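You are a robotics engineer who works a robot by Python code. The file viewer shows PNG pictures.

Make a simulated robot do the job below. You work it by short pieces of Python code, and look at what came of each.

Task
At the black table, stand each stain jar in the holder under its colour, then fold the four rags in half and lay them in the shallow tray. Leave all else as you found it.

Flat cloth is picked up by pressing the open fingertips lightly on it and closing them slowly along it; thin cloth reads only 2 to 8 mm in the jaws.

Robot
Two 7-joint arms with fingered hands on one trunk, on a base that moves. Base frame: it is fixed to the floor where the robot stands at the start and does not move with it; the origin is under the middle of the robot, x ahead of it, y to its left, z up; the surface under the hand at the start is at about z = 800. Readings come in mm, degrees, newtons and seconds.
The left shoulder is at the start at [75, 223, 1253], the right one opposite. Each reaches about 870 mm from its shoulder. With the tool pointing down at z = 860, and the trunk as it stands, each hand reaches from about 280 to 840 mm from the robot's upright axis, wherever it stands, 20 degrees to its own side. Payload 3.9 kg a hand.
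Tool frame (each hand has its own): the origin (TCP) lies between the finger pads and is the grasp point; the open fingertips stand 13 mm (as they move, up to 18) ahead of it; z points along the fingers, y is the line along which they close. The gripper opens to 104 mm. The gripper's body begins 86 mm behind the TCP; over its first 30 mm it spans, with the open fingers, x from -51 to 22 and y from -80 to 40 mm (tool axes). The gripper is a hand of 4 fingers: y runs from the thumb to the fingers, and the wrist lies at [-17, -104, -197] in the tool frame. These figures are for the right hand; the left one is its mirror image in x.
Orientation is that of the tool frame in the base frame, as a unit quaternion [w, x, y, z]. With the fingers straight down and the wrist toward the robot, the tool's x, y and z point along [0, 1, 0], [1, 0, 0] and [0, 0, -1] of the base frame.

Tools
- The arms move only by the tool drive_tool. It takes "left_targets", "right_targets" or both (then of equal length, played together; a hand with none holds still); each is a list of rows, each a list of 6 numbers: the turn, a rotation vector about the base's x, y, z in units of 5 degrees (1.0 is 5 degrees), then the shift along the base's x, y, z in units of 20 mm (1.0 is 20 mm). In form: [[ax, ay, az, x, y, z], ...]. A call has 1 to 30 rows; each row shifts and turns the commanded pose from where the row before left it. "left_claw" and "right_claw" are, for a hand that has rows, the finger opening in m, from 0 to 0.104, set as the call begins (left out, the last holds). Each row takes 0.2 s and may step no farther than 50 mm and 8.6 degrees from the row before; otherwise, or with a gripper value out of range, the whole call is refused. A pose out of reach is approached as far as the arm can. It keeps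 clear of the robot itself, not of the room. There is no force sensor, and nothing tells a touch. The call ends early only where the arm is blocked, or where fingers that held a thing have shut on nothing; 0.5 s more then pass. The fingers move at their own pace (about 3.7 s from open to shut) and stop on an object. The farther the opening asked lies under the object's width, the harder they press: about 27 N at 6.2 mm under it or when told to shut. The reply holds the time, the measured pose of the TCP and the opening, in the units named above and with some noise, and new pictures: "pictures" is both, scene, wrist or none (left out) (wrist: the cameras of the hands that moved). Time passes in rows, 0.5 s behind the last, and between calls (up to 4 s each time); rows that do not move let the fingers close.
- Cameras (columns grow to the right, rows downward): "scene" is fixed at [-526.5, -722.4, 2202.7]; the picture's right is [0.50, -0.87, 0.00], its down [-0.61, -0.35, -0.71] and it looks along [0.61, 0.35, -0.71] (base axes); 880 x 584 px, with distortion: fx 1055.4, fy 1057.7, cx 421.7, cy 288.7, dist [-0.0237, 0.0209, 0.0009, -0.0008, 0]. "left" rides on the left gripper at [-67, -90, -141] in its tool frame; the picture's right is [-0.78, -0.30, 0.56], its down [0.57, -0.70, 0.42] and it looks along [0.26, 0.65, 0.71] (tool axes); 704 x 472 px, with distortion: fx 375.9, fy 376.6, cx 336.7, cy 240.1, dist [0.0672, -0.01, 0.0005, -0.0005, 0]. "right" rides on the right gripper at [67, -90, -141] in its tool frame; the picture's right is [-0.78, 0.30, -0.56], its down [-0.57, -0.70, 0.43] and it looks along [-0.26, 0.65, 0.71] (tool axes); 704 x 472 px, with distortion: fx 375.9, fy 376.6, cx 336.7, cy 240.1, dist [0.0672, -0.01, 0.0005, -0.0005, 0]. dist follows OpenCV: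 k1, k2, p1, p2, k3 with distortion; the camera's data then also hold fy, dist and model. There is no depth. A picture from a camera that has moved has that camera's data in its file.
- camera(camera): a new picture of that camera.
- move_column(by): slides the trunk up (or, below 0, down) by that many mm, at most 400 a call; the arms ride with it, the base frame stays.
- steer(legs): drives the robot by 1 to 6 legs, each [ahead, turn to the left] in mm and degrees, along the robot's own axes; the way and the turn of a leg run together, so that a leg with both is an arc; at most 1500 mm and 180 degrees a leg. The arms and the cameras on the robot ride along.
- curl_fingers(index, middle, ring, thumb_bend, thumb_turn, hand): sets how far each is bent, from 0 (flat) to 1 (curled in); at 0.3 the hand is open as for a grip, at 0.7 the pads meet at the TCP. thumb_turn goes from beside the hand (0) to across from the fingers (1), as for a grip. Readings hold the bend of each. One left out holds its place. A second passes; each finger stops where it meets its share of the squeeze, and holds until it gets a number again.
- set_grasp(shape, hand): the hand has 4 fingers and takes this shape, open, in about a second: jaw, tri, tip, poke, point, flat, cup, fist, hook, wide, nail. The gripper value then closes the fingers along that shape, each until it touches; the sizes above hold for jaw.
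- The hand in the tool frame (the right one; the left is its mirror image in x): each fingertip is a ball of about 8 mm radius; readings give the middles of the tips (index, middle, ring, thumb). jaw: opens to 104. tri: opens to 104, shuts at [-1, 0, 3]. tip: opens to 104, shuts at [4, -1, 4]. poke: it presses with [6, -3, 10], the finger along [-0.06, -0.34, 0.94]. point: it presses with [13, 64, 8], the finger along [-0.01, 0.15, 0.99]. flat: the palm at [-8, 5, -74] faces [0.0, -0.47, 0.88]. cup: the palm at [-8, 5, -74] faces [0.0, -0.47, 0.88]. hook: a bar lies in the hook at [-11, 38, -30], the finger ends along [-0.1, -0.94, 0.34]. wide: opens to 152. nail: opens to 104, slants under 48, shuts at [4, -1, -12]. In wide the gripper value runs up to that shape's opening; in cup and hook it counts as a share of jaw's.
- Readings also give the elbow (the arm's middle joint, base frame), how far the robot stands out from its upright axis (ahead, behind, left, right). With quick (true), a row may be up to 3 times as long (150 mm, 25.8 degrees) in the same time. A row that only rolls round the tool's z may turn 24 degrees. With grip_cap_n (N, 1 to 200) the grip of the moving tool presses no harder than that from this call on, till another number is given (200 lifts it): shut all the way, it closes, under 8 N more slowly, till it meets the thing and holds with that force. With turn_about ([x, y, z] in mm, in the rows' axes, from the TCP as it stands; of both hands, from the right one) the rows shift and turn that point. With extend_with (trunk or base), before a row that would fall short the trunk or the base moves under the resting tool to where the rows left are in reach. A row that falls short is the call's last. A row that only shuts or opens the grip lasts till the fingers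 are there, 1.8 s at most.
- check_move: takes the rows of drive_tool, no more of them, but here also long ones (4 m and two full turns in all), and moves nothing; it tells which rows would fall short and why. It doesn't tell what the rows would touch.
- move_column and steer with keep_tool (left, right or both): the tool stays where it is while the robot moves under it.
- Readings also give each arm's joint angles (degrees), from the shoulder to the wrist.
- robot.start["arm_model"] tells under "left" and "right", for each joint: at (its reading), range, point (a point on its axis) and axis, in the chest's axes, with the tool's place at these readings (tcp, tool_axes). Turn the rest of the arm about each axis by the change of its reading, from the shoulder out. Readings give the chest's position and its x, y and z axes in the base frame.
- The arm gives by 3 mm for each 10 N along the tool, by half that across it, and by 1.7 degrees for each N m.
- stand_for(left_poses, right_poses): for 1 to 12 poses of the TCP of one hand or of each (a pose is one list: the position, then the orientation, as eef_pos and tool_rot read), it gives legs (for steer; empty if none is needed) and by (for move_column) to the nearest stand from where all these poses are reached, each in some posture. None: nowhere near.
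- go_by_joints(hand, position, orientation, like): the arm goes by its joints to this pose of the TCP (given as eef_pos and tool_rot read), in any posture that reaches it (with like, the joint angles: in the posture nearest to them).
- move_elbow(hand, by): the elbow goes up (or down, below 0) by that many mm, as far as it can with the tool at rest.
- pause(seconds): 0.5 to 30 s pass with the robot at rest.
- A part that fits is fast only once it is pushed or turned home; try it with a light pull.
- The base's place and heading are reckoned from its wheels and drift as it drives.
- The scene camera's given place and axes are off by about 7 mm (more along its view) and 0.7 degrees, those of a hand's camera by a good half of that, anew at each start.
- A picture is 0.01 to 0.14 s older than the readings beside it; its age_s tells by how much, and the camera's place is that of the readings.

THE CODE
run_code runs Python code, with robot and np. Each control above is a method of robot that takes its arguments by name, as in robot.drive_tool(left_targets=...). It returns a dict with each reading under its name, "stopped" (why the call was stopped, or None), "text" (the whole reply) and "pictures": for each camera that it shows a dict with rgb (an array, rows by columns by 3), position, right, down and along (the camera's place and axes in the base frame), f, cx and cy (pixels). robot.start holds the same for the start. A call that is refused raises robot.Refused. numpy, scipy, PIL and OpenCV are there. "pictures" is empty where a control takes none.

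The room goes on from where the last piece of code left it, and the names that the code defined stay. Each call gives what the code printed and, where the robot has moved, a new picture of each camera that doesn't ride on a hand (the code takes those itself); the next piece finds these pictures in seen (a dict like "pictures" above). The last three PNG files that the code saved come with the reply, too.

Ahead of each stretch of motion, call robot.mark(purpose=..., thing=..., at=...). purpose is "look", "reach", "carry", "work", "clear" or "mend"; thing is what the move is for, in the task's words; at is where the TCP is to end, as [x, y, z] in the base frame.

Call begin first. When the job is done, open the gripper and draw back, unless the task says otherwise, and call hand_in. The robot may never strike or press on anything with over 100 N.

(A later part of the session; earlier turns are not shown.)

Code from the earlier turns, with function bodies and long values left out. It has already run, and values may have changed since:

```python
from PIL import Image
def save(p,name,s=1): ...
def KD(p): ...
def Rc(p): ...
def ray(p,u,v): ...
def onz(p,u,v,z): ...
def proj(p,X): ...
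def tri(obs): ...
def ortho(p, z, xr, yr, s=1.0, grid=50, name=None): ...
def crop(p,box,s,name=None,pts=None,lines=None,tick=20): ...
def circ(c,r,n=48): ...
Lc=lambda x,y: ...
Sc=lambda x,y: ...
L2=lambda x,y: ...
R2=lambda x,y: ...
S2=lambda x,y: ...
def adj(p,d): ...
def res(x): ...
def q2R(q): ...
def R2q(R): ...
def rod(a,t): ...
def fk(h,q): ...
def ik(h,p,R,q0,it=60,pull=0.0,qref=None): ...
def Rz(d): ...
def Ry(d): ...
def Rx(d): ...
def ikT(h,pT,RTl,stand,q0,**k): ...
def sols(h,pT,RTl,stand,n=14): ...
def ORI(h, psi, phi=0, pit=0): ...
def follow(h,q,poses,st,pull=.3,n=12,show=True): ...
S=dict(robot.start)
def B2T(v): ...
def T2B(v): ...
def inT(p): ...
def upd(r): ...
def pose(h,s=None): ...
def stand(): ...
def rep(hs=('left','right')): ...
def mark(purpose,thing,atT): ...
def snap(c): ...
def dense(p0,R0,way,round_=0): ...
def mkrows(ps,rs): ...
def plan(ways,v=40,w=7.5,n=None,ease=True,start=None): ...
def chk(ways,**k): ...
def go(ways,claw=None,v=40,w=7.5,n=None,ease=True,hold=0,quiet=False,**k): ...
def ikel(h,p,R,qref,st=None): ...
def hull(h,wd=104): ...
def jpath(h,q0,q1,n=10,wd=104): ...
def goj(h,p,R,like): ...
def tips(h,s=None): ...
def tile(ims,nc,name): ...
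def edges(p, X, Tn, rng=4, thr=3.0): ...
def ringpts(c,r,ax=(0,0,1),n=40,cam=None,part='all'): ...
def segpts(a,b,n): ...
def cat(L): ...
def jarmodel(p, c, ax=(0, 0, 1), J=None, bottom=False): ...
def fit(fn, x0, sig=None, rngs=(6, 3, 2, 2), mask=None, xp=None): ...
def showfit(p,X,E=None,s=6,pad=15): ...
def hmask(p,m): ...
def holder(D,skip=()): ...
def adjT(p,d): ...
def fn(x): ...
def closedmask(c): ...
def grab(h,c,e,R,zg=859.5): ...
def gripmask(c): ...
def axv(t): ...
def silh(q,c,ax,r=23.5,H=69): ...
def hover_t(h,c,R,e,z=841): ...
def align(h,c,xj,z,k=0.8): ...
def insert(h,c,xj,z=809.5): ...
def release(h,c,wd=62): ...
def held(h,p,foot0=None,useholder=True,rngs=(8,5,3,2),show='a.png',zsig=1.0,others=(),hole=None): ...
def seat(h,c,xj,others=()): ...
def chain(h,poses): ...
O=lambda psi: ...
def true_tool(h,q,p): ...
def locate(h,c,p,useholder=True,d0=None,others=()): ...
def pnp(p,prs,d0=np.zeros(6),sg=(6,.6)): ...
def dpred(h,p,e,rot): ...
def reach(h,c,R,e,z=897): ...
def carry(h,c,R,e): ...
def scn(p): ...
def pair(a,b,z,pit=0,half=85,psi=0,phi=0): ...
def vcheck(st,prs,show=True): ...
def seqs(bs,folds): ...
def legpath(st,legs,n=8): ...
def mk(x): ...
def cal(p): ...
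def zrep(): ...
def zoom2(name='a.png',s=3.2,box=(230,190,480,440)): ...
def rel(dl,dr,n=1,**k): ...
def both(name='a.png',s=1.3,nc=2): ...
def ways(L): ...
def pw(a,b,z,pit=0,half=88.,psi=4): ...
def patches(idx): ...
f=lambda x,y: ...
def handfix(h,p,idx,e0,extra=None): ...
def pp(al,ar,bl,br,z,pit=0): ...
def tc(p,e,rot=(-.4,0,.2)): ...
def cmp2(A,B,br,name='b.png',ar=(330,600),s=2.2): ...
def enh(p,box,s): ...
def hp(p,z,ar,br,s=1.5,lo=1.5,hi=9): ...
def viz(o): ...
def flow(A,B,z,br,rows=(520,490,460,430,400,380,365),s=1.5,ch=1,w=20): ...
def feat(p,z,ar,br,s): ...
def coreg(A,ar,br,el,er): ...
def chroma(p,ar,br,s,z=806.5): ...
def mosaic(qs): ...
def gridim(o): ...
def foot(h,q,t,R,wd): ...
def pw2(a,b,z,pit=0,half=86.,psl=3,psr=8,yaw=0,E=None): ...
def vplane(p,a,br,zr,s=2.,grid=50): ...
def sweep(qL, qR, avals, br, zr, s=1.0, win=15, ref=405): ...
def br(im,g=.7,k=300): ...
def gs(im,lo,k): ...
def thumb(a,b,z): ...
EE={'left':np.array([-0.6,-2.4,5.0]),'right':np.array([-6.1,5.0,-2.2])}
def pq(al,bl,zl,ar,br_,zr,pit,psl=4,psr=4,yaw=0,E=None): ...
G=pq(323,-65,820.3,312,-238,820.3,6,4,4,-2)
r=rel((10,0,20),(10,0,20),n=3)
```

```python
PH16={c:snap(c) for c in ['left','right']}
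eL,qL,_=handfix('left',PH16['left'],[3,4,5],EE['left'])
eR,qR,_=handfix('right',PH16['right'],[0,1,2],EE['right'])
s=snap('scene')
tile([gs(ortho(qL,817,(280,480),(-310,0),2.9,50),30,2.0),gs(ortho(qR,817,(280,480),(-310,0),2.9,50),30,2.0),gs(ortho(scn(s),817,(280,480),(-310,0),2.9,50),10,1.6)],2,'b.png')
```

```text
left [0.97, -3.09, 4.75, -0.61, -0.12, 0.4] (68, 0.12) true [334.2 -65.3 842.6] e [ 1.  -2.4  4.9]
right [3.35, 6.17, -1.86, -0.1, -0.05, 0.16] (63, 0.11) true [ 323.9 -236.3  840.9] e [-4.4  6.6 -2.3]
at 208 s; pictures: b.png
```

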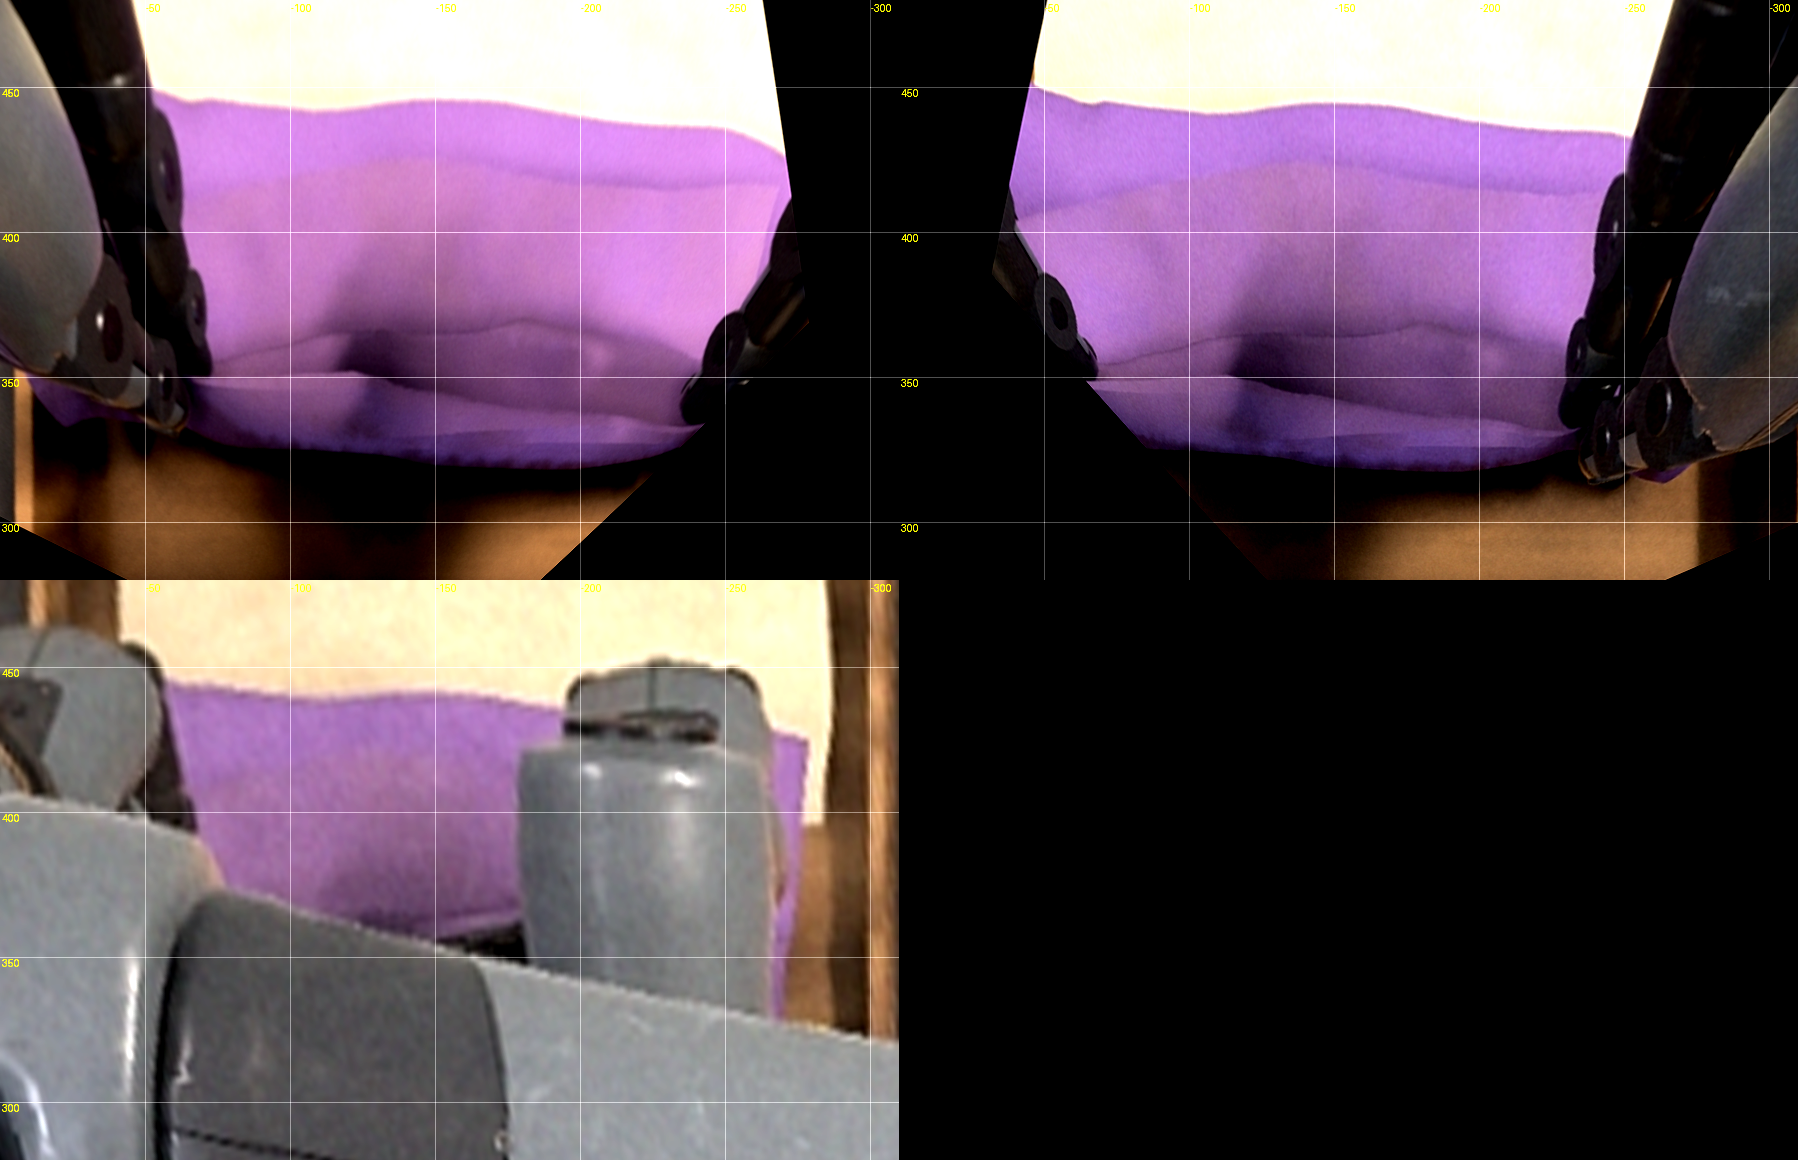

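```python
EE={'left':np.array([-1.,-3.,5.0]),'right':np.array([-5.5,5.,-2.3])}
W=[pq(368,-66,880,360,-237,882,9,4,4,-2),pq(404,-68,920,402,-239,926,12,4,4,-2),pq(435,-72,926,422,-242,933,13,4,4,-4),pq(455,-73,921,438,-243,929,14,4,4,-5),pq(435,-73,900,418,-243,908,15,4,4,-5),pq(398,-71,864,378,-241,868,17,4,4,-5)]
mark('mend','purple rag, lay the top half even',W[-1]['right'][0])
go(ways(W),v=15)
PH17=both('a.png')
eL,qL,_=handfix('left',PH17['left'],[2,3,4,5],EE['left'])
eR,qR,_=handfix('right',PH17['right'],[0,1,2,3],EE['right'])
s=snap('scene')
tile([gs(ortho(qL,817,(300,500),(-310,0),2.9,50),30,2.0),gs(ortho(qR,817,(300,500),(-310,0),2.9,50),30,2.0),gs(ortho(scn(s),817,(300,500),(-310,0),2.9,50),10,1.6)],2,'b.png')
```

```text
left [399.7 -68.3 858.7] y [0.94, -0.15, 0.29] z [0.29, -0.03, -0.96] w 0.0 q [74.0, 9.0, -109.0, 91.0, 14.0, -77.0, 119.0] el [ 270.  285. 1165.]
right [ 383.  -246.3  870.3] y [0.95, -0.02, 0.3] z [0.3, -0.03, -0.95] w 0.0 q [-23.0, 73.0, -23.0, 119.0, -18.0, -30.0, 87.0] el [ -64. -389. 1163.]
t 212.2 stand [ -87.9  105.4    0.5 1252.6]
left [-1.5, -2.19, 5.08, -0.58, -0.04, 0.26] (81, 0.07) true [398.2 -69.6 864. ] e [-1.5 -1.3  5.3]
right [1.77, 6.85, -0.11, -0.08, -0.04, 0.19] (94, 0.08) true [ 377.3 -238.3  868.2] e [-5.6  7.9 -2.1]
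at 212 s; pictures: scene, a.png, b.png
```

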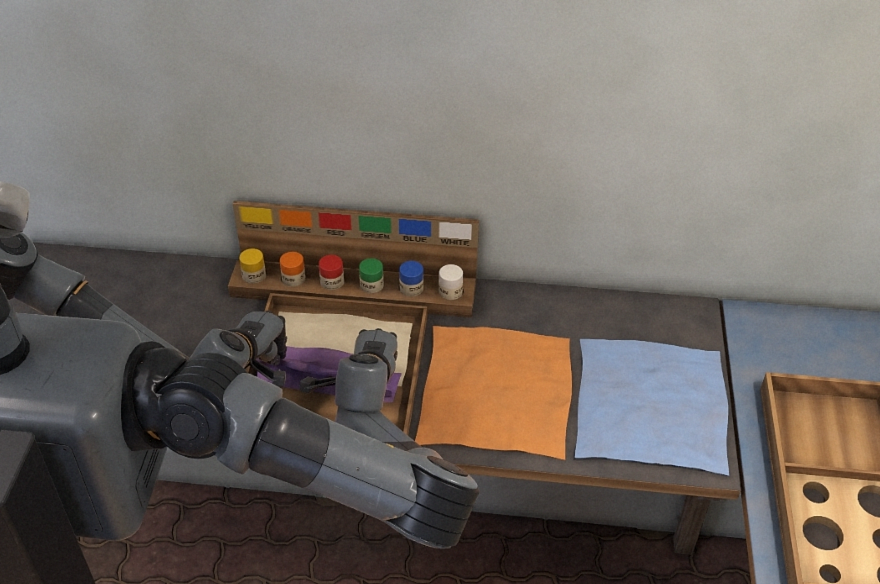

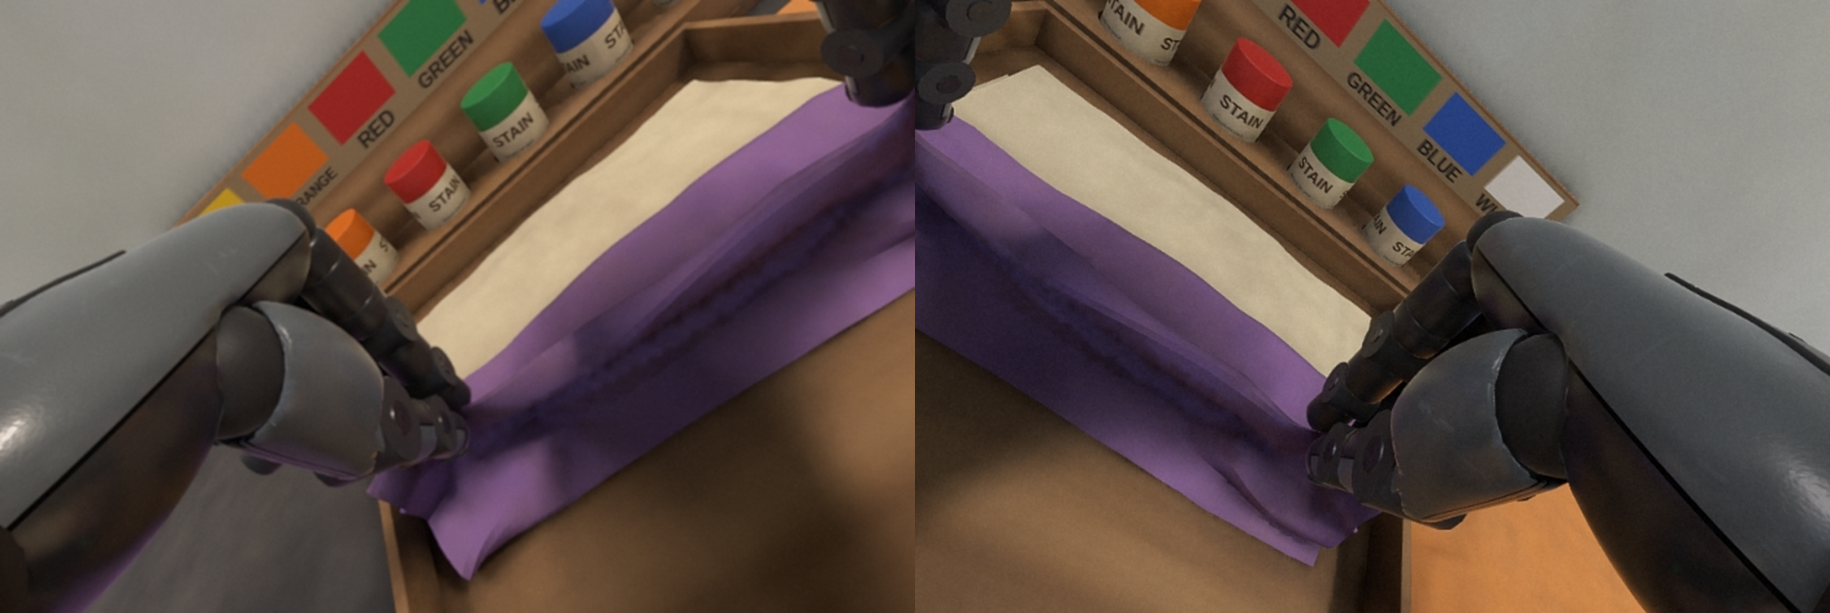

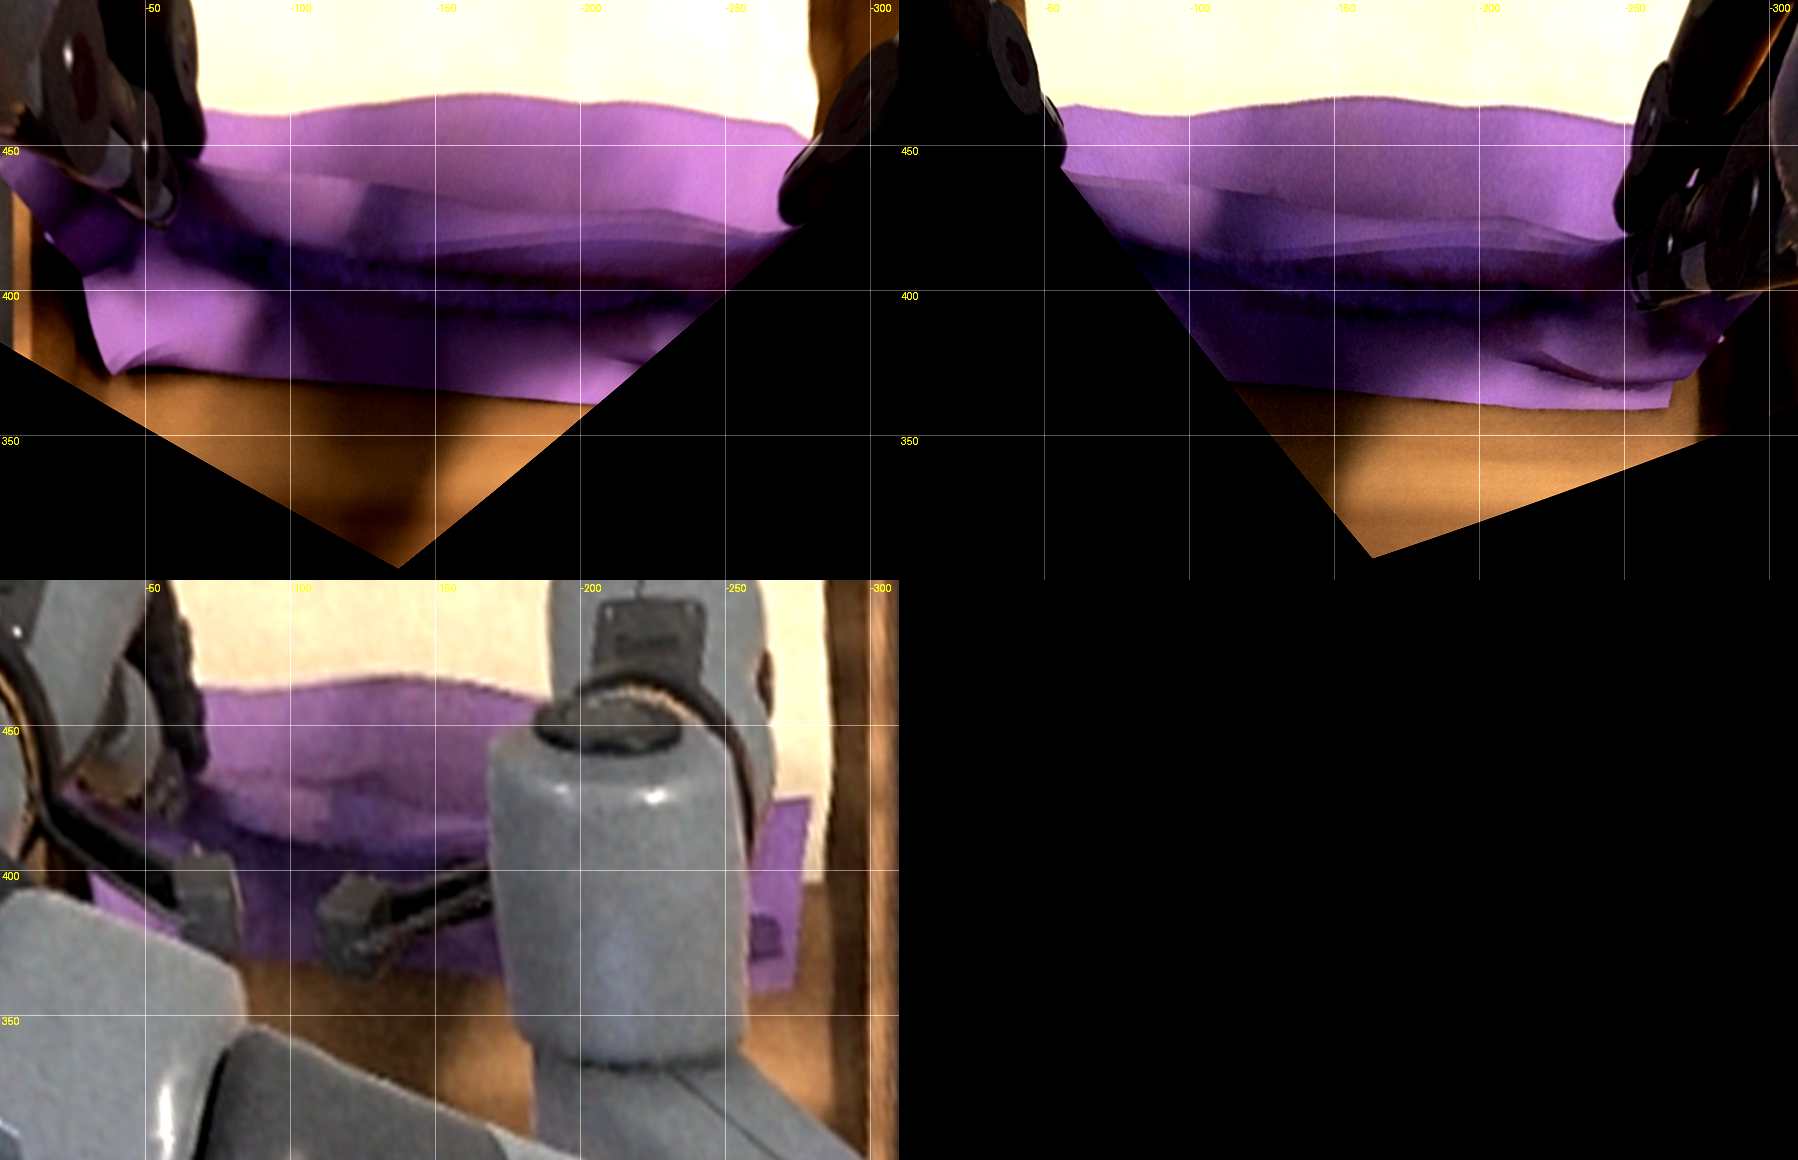

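```python
EE={'left':eL.copy(),'right':eR.copy()}
W=[pq(370,-68,845,348,-238,847,18,4,4,-5),pq(343,-66,835,316,-237,835,19,4,4,-5)]
mark('mend','purple rag, lay the top half even',W[-1]['right'][0])
go(ways(W),v=12)
PH18=both('a.png')
eL,qL,_=handfix('left',PH18['left'],[2,3,4,5],EE['left'])
eR,qR,_=handfix('right',PH18['right'],[0,1,2,3],EE['right'])
s=snap('scene')
tile([gs(ortho(qL,817,(280,480),(-310,0),2.9,50),30,2.0),gs(ortho(qR,817,(280,480),(-310,0),2.9,50),30,2.0),gs(ortho(scn(s),817,(280,480),(-310,0),2.9,50),10,1.6)],2,'b.png')
```

```text
left [344.5 -64.7 830.2] y [0.93, -0.15, 0.33] z [0.33, -0.03, -0.94] w 0.0 q [70.0, 5.0, -114.0, 93.0, 8.0, -84.0, 125.0] el [ 257.  277. 1139.]
right [ 321.7 -244.8  837.4] y [0.95, -0.01, 0.32] z [0.32, -0.02, -0.95] w 0.0 q [-38.0, 62.0, -16.0, 118.0, -36.0, -23.0, 90.0] el [-133. -360. 1140.]
t 214.1 stand [ -87.8  105.5    0.5 1252.9]
left [-0.9, -2.61, 4.73, -0.53, 0.03, 0.29] (101, 0.07) true [343.4 -66.2 835. ] e [-1.1 -1.5  4.8]
right [3.15, 8.04, 0.64, 0.04, -0.06, 0.2] (92, 0.08) true [ 317.6 -235.5  835.7] e [-4.2  9.3 -1.7]
at 214 s; pictures: scene, a.png, b.png
```

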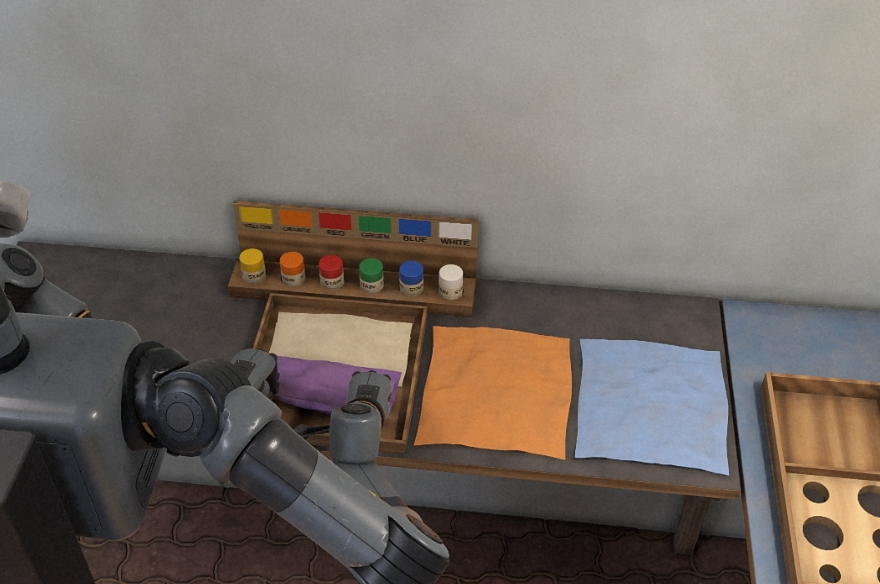

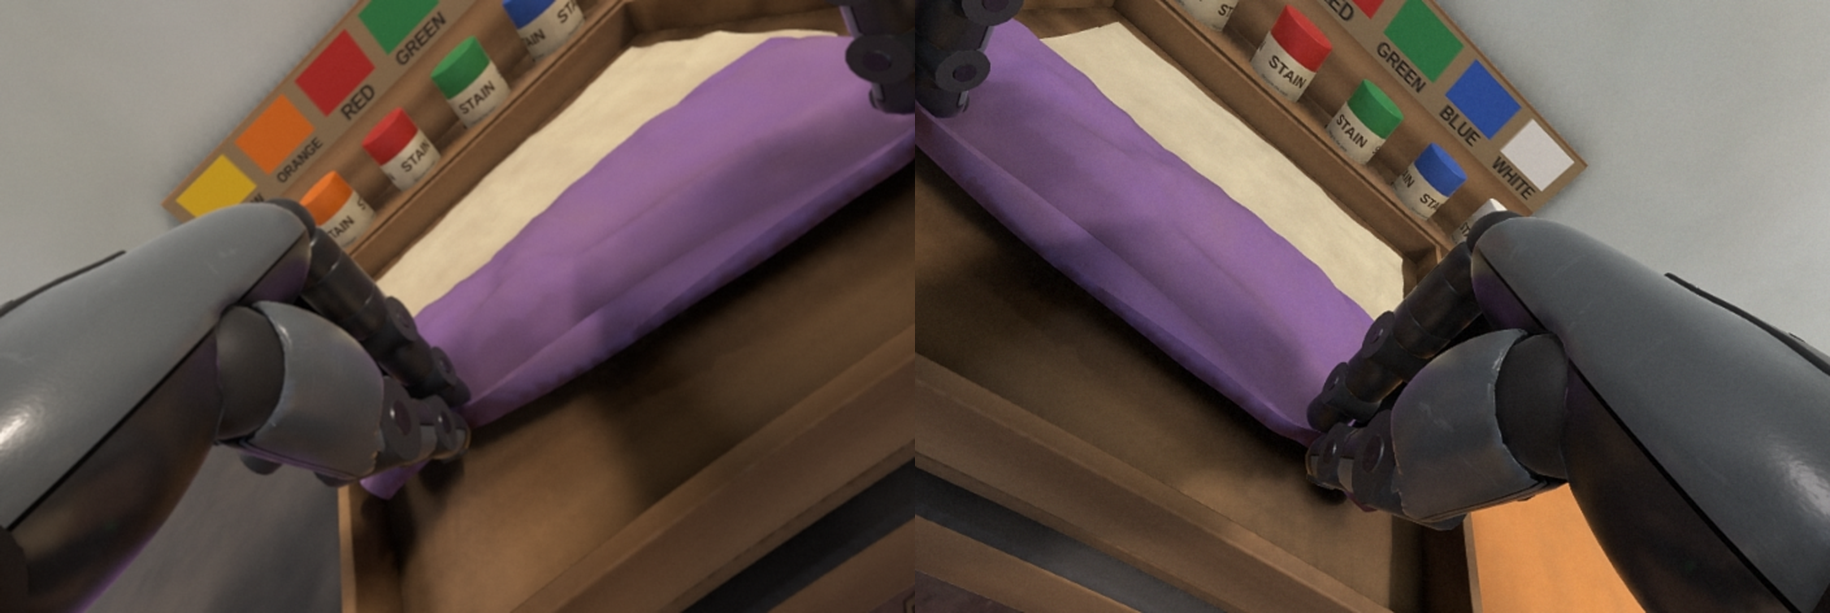

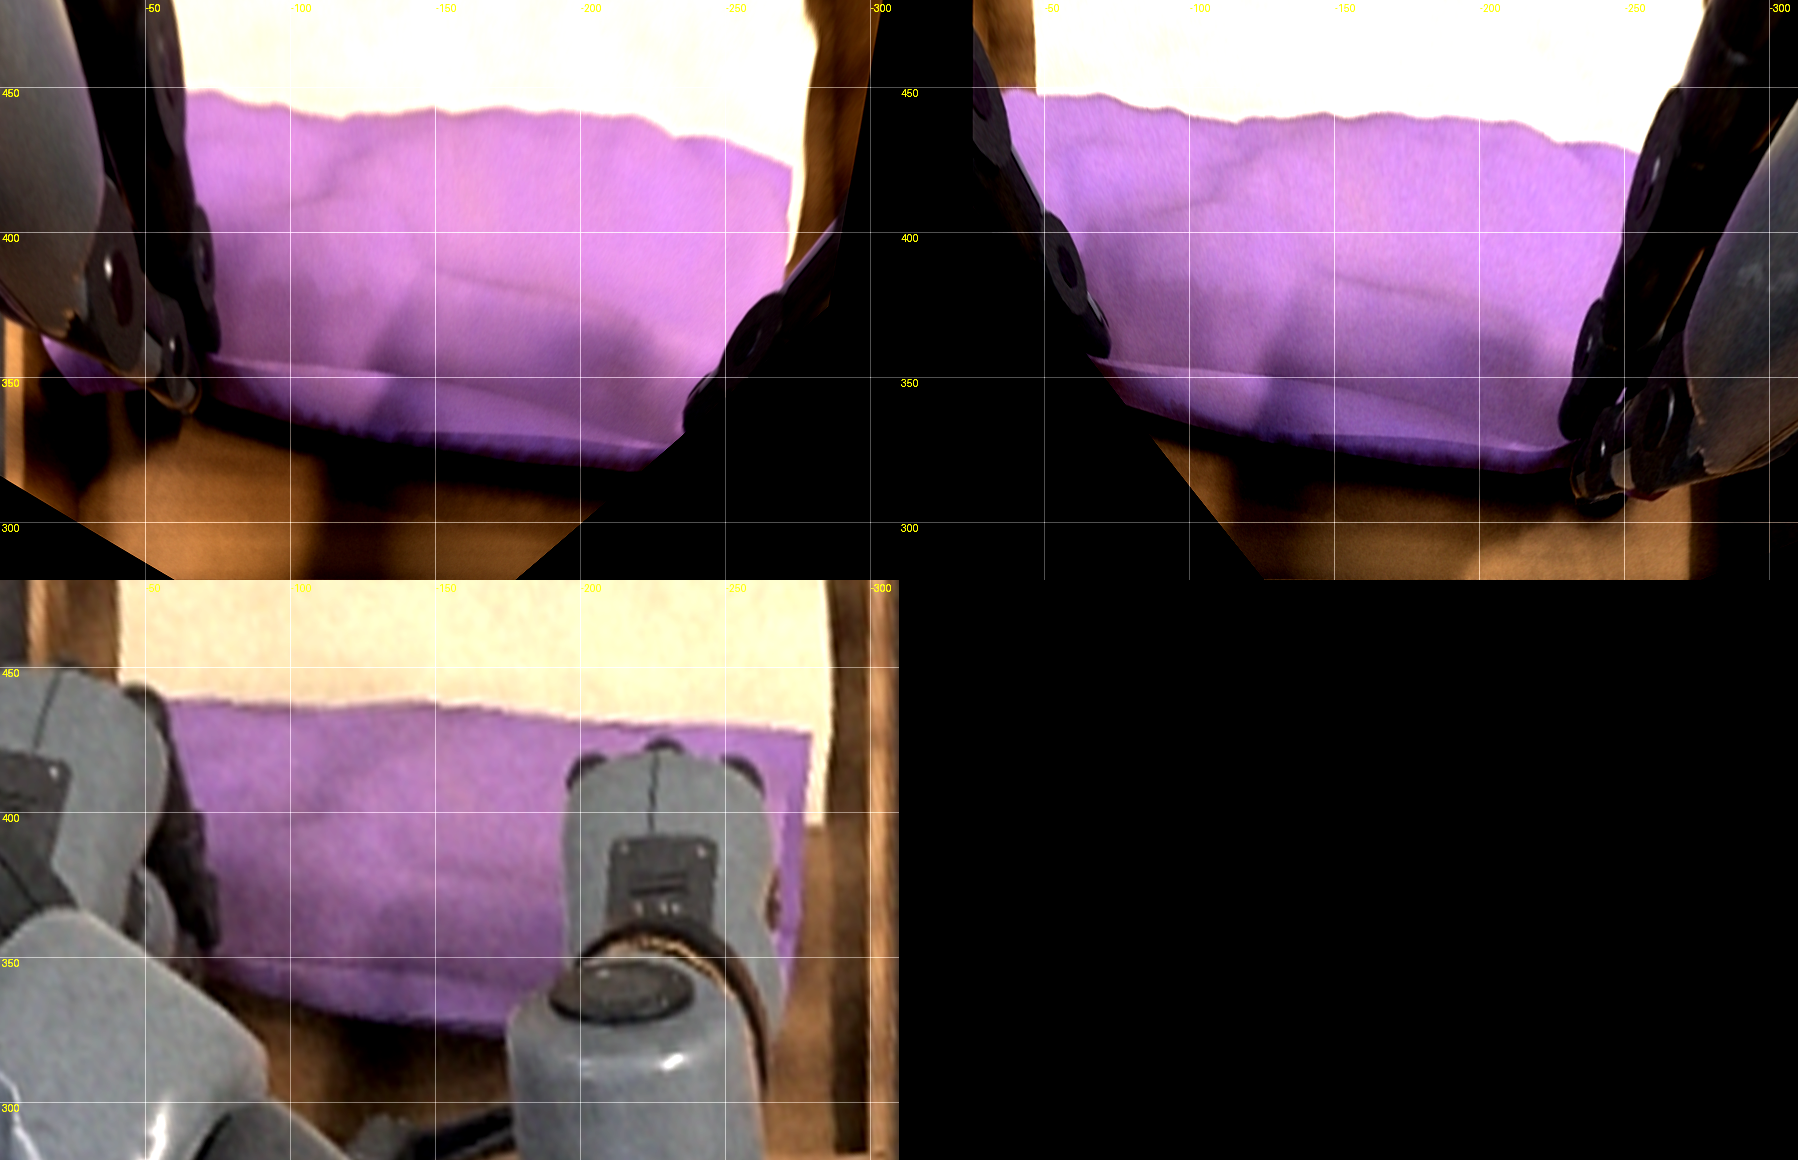

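```python
def st(im):
    g=np.array(im).astype(float); m=(g[...,2]>g[...,1]+15); lo,hi=np.percentile(g[m].mean(1),[25,99.5]); L=np.clip((g.mean(2)-lo)/(hi-lo),0,1)*255
    return Image.fromarray(L.astype(np.uint8)).convert('RGB')
tile([st(ortho(qL,819,(360,470),(-200,-10),4.7,50)),st(ortho(qR,819,(360,470),(-200,-10),4.7,50)),gs(ortho(qL,819,(360,470),(-200,-10),4.7,50),50,2.3),gs(ortho(qR,819,(360,470),(-200,-10),4.7,50),50,2.3)],2,'b.png')
```

```text
at 214 s; pictures: b.png
```

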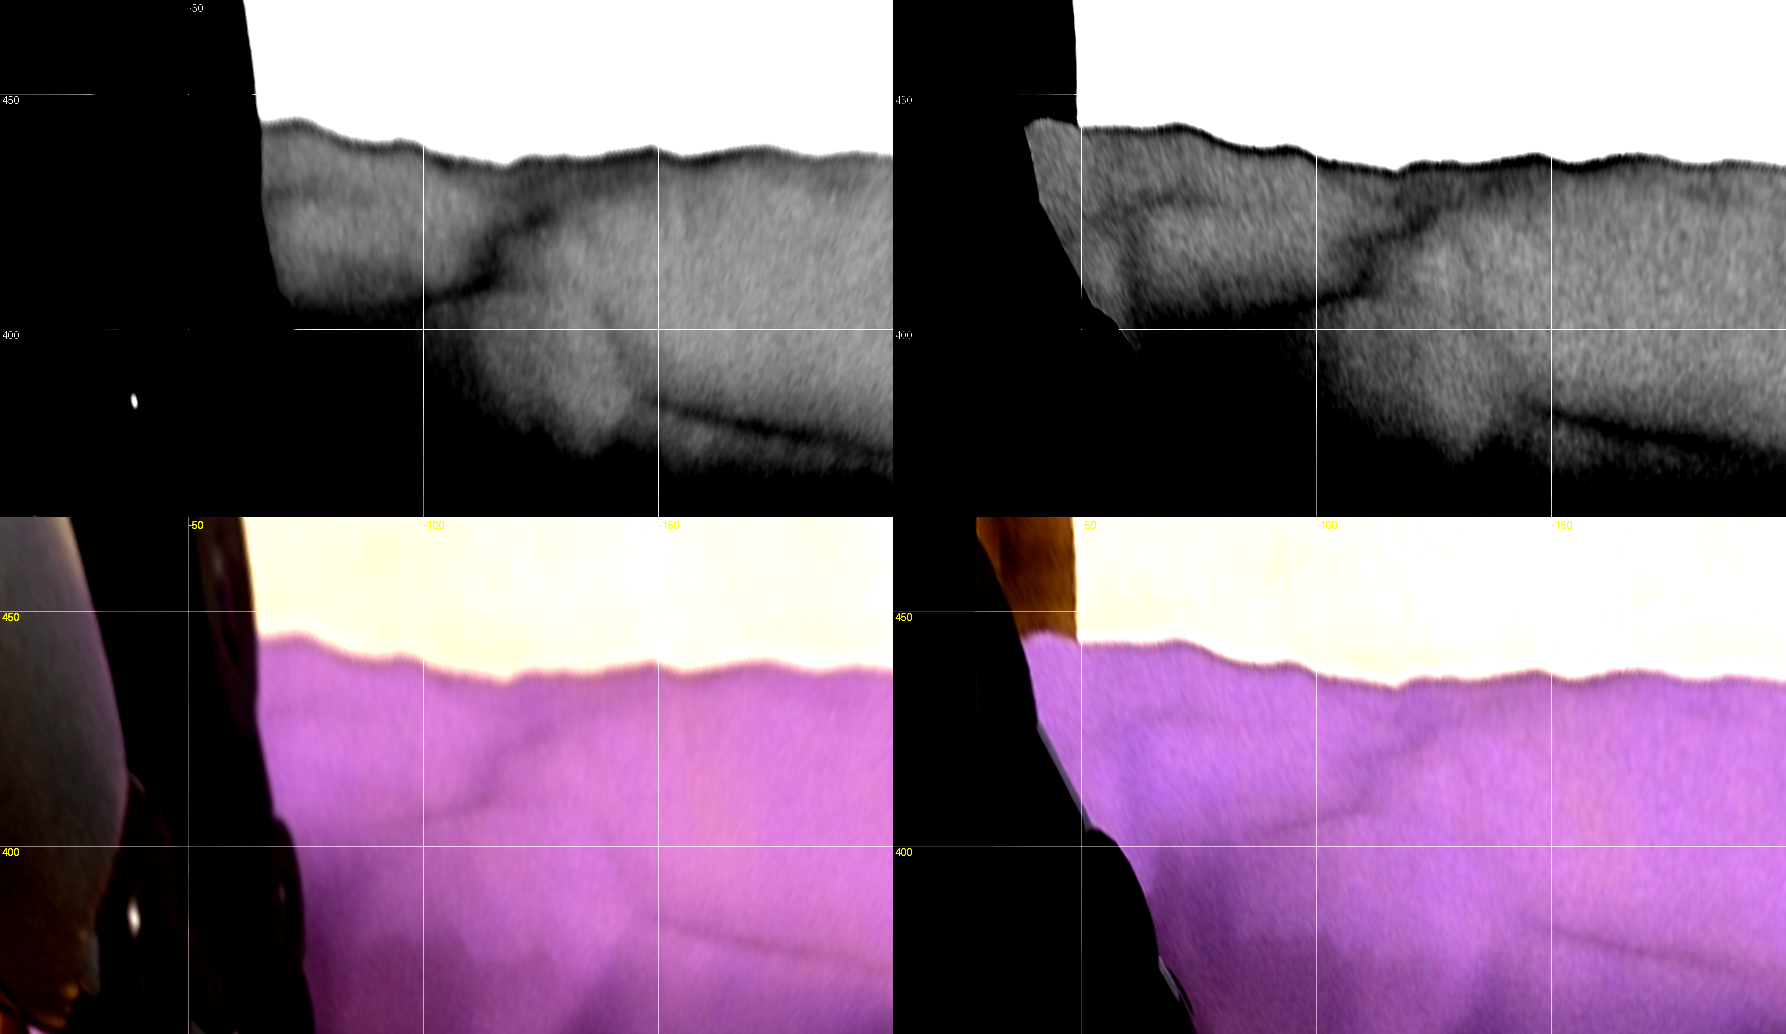

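```python
EE={'left':eL.copy(),'right':eR.copy()}
mark('clear','purple rag',[318,-250,935])
go(ways([pq(342,-66,834,316,-236,834,19,4,4,-5)]),claw={'left':22,'right':22},n=1,hold=3,quiet=True)
go(ways([pq(338,-66,852,313,-237,852,18,4,4,-5),pq(330,-66,935,330,-250,935,8,4,4,0)]),claw={'left':60,'right':60},v=22)
PH19=both('a.png')
eL,qL,_=handfix('left',PH19['left'],[2,3,4,5],EE['left'])
eR,qR,_=handfix('right',PH19['right'],[0,1,2,3],EE['right'])
tile([gs(ortho(qL,817,(270,570),(-310,0),2.9,50),20,1.5),gs(ortho(qR,817,(270,570),(-310,0),2.9,50),20,1.5)],2,'b.png')
```

```text
left [330.1 -63.5 930.6] y [0.99, -0.07, 0.13] z [0.13, -0.0, -0.99] w 59.4 q [75.0, 12.0, -97.0, 108.0, 26.0, -93.0, 115.0] el [ 274.  296. 1177.]
right [ 333.7 -258.5  936.9] y [0.99, 0.07, 0.14] z [0.14, 0.01, -0.99] w 59.6 q [-62.0, 94.0, 16.0, 131.0, 2.0, -23.0, 85.0] el [ -69. -400. 1297.]
t 217.0 stand [ -88.   105.5    0.5 1253.3]
left [-0.28, -2.66, 5.37, -0.65, 0.01, 0.34] (99, 0.08) true [329.5 -65.5 935.8] e [-0.6 -2.1  5.2]
right [1.82, 5.25, -2.15, 0.0, 0.0, 0.18] (97, 0.07) true [ 327.7 -252.8  933.8] e [-6.   5.7 -3.1]
at 217 s; pictures: scene, a.png, b.png
```

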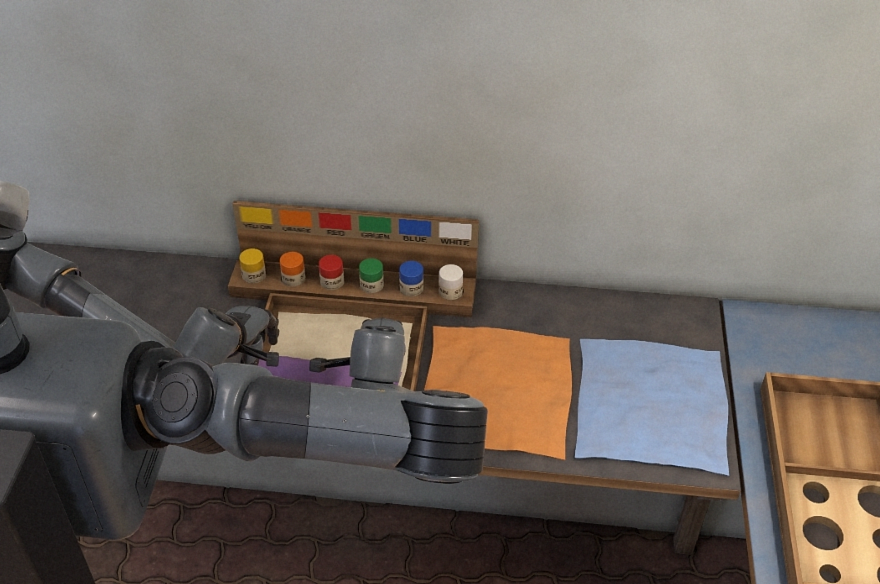

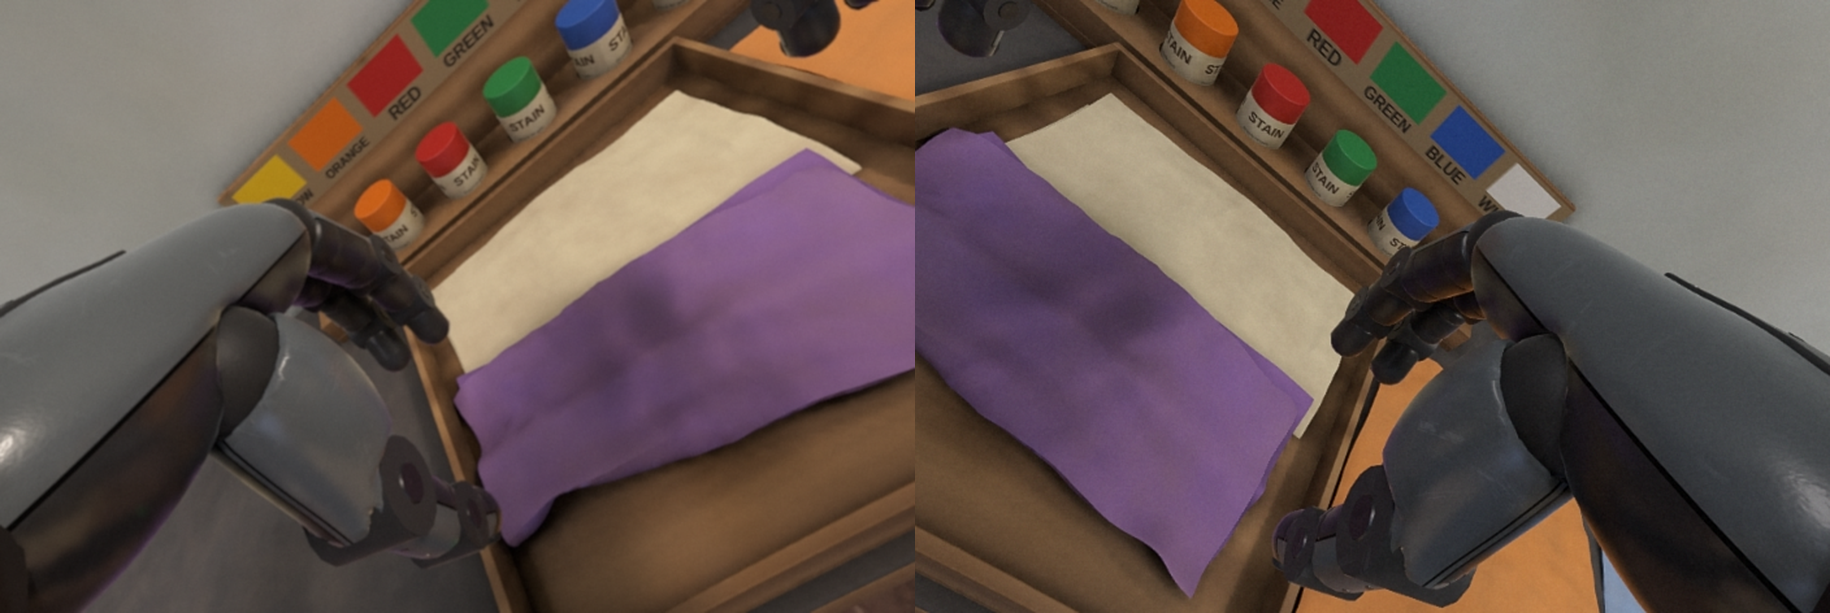

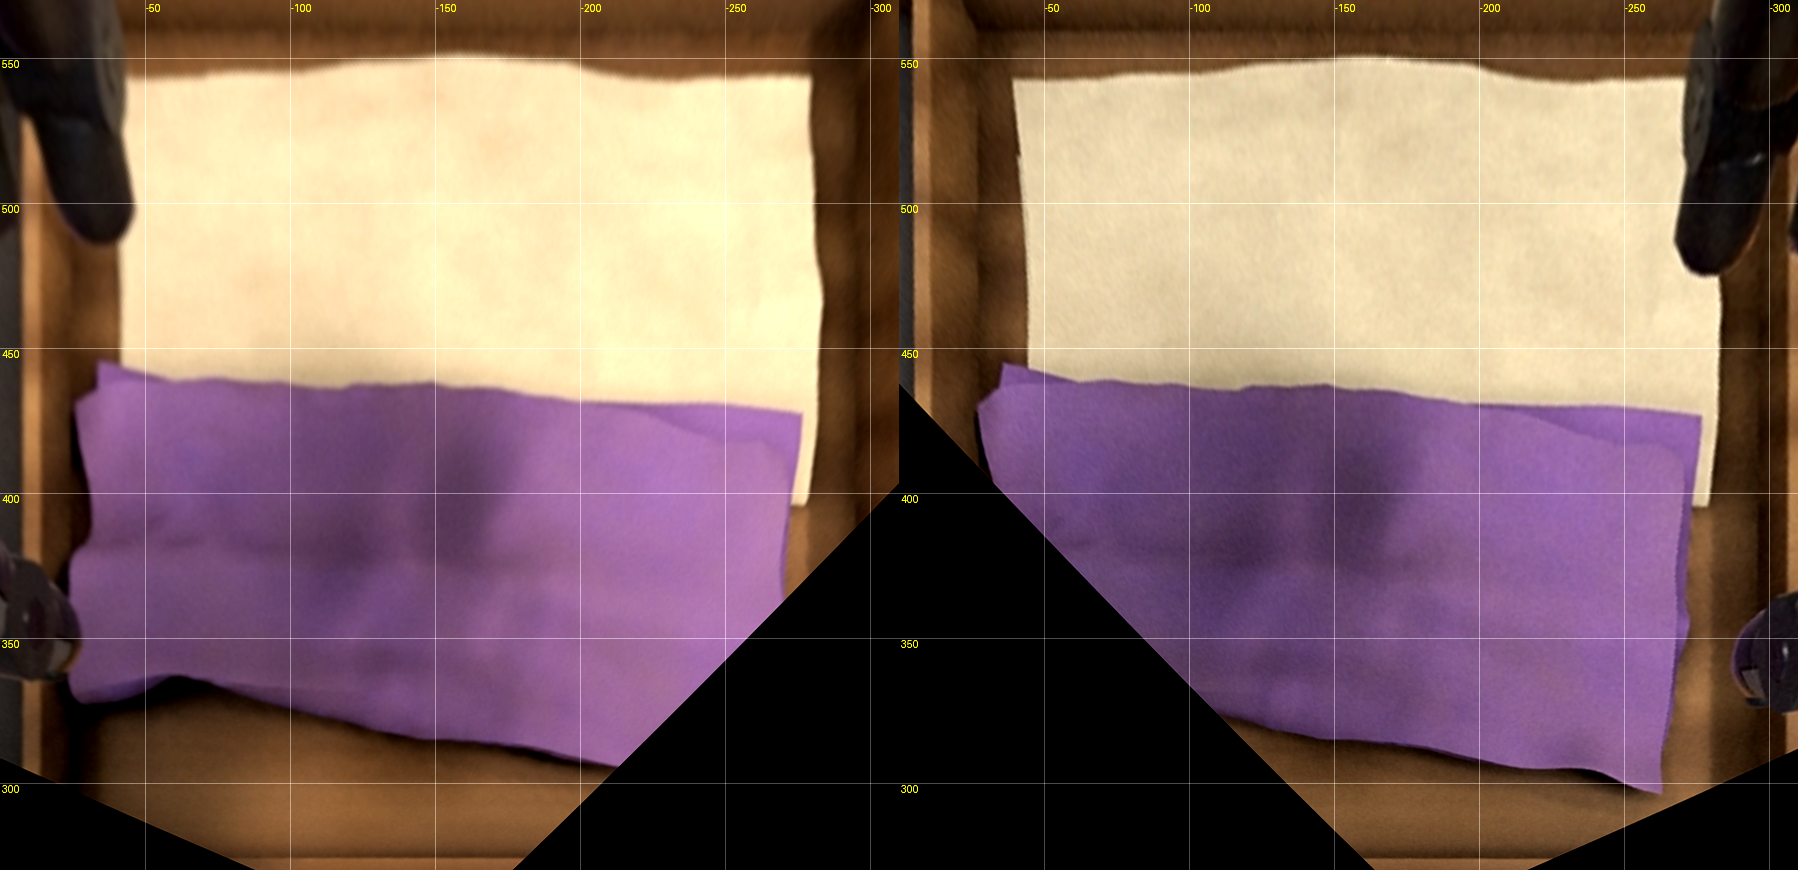

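```python
for stn in [(-90,-430,0),(-90,-400,0)]:
    vcheck(stn,[pair(385,-446,925,0,92,2),pair(423,-446,815,0,89,0),pair(423,-446,990,5,89,2),pair(530,-160,990,15,88,4),pair(470,-160,930,16,88,4),pair(300,-160,845,20,88,4),pair(330,-160,935,8,92,4),pair(400,-709,920,0,92,2),pair(423,-709,815,0,89,0),pair(423,-709,990,5,89,2),pair(380,-160,990,5,88,4),pair(545,-160,840,0,88,4)])
print(S['stands out'],stand())
s=snap('scene'); q=scn(s)
for uv in [(0,583),(440,583),(879,583),(879,400),(879,300)]: print(uv,onz(q,*uv,0),onz(q,*uv,900))
```

```text
(-90, -430, 0) every row is in reach
(-90, -400, 0) every row is in reach
[490.0, 240.0, 290.0, 570.0] (np.float64(-88.04469751252944), np.float64(105.52791687476443), np.float64(0.5163410915520661), np.float64(1253.3))
(0, 583) [376.3 666.4   0. ] [-89.1 208.1 900. ]
(440, 583) [ 498.3 -350.1    0. ] [ -16.9 -393.5  900. ]
(879, 583) [  616.8 -1367.3     0. ] [  53.2 -995.6  900. ]
(879, 400) [ 1180.9 -1470.7     0. ] [  387.1 -1056.8   900. ]
(879, 300) [ 1572.2 -1542.9     0. ] [  618.7 -1099.5   900. ]
at 217 s; pictures: scene
```

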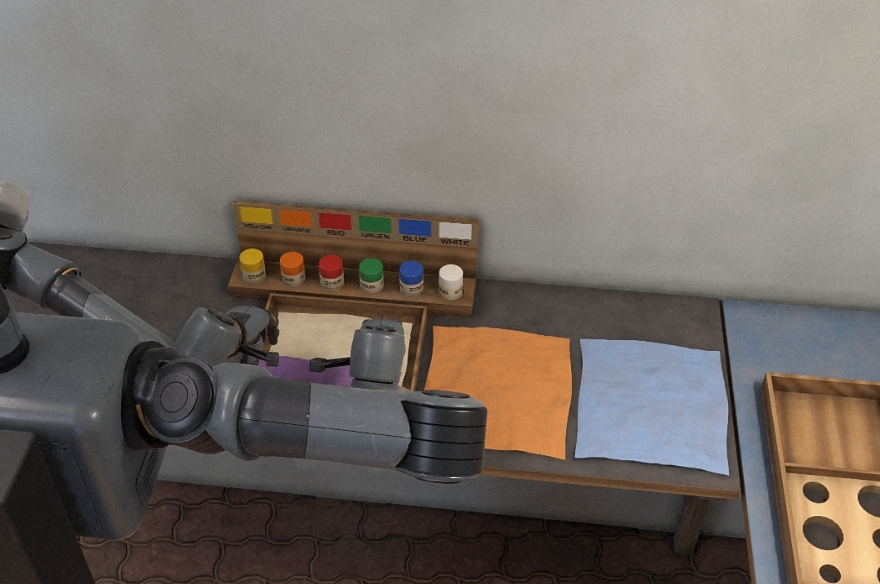

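```python
mark('reach','orange rag',[380,-538,925])
E0={'left':np.zeros(3),'right':np.zeros(3)}
go(ways([pw2(365,92,930,4,92,2,2,E=E0)]),claw={'left':50,'right':50},v=38)
print(S['stands out'])
r=upd(robot.steer(legs=[[0,-90.5]])); print(r['stopped'],stand(),S['stands out'])
P=both('a.png')
```

```text
left [365.7 183.4 929.3] y [1.0, -0.04, 0.07] z [0.07, 0.0, -1.0] w 50.3 q [70.0, 62.0, -104.0, 136.0, 15.0, -73.0, 109.0] el [ 206.  528. 1240.]
right [365.8   0.  930.1] y [1.0, 0.04, 0.07] z [0.07, -0.0, -1.0] w 49.6 q [19.0, 54.0, -57.0, 136.0, 4.0, -81.0, 74.0] el [  90. -329. 1082.]
t 219.3 stand [ -88.   105.3    0.5 1253.1]
[530.0, 240.0, 500.0, 510.0]
None (np.float64(-88.87246863305434), np.float64(105.88118019301999), np.float64(-87.80686403905155), np.float64(1253.0)) [530.0, 240.0, 500.0, 510.0]
at 223 s; pictures: scene, a.png
```

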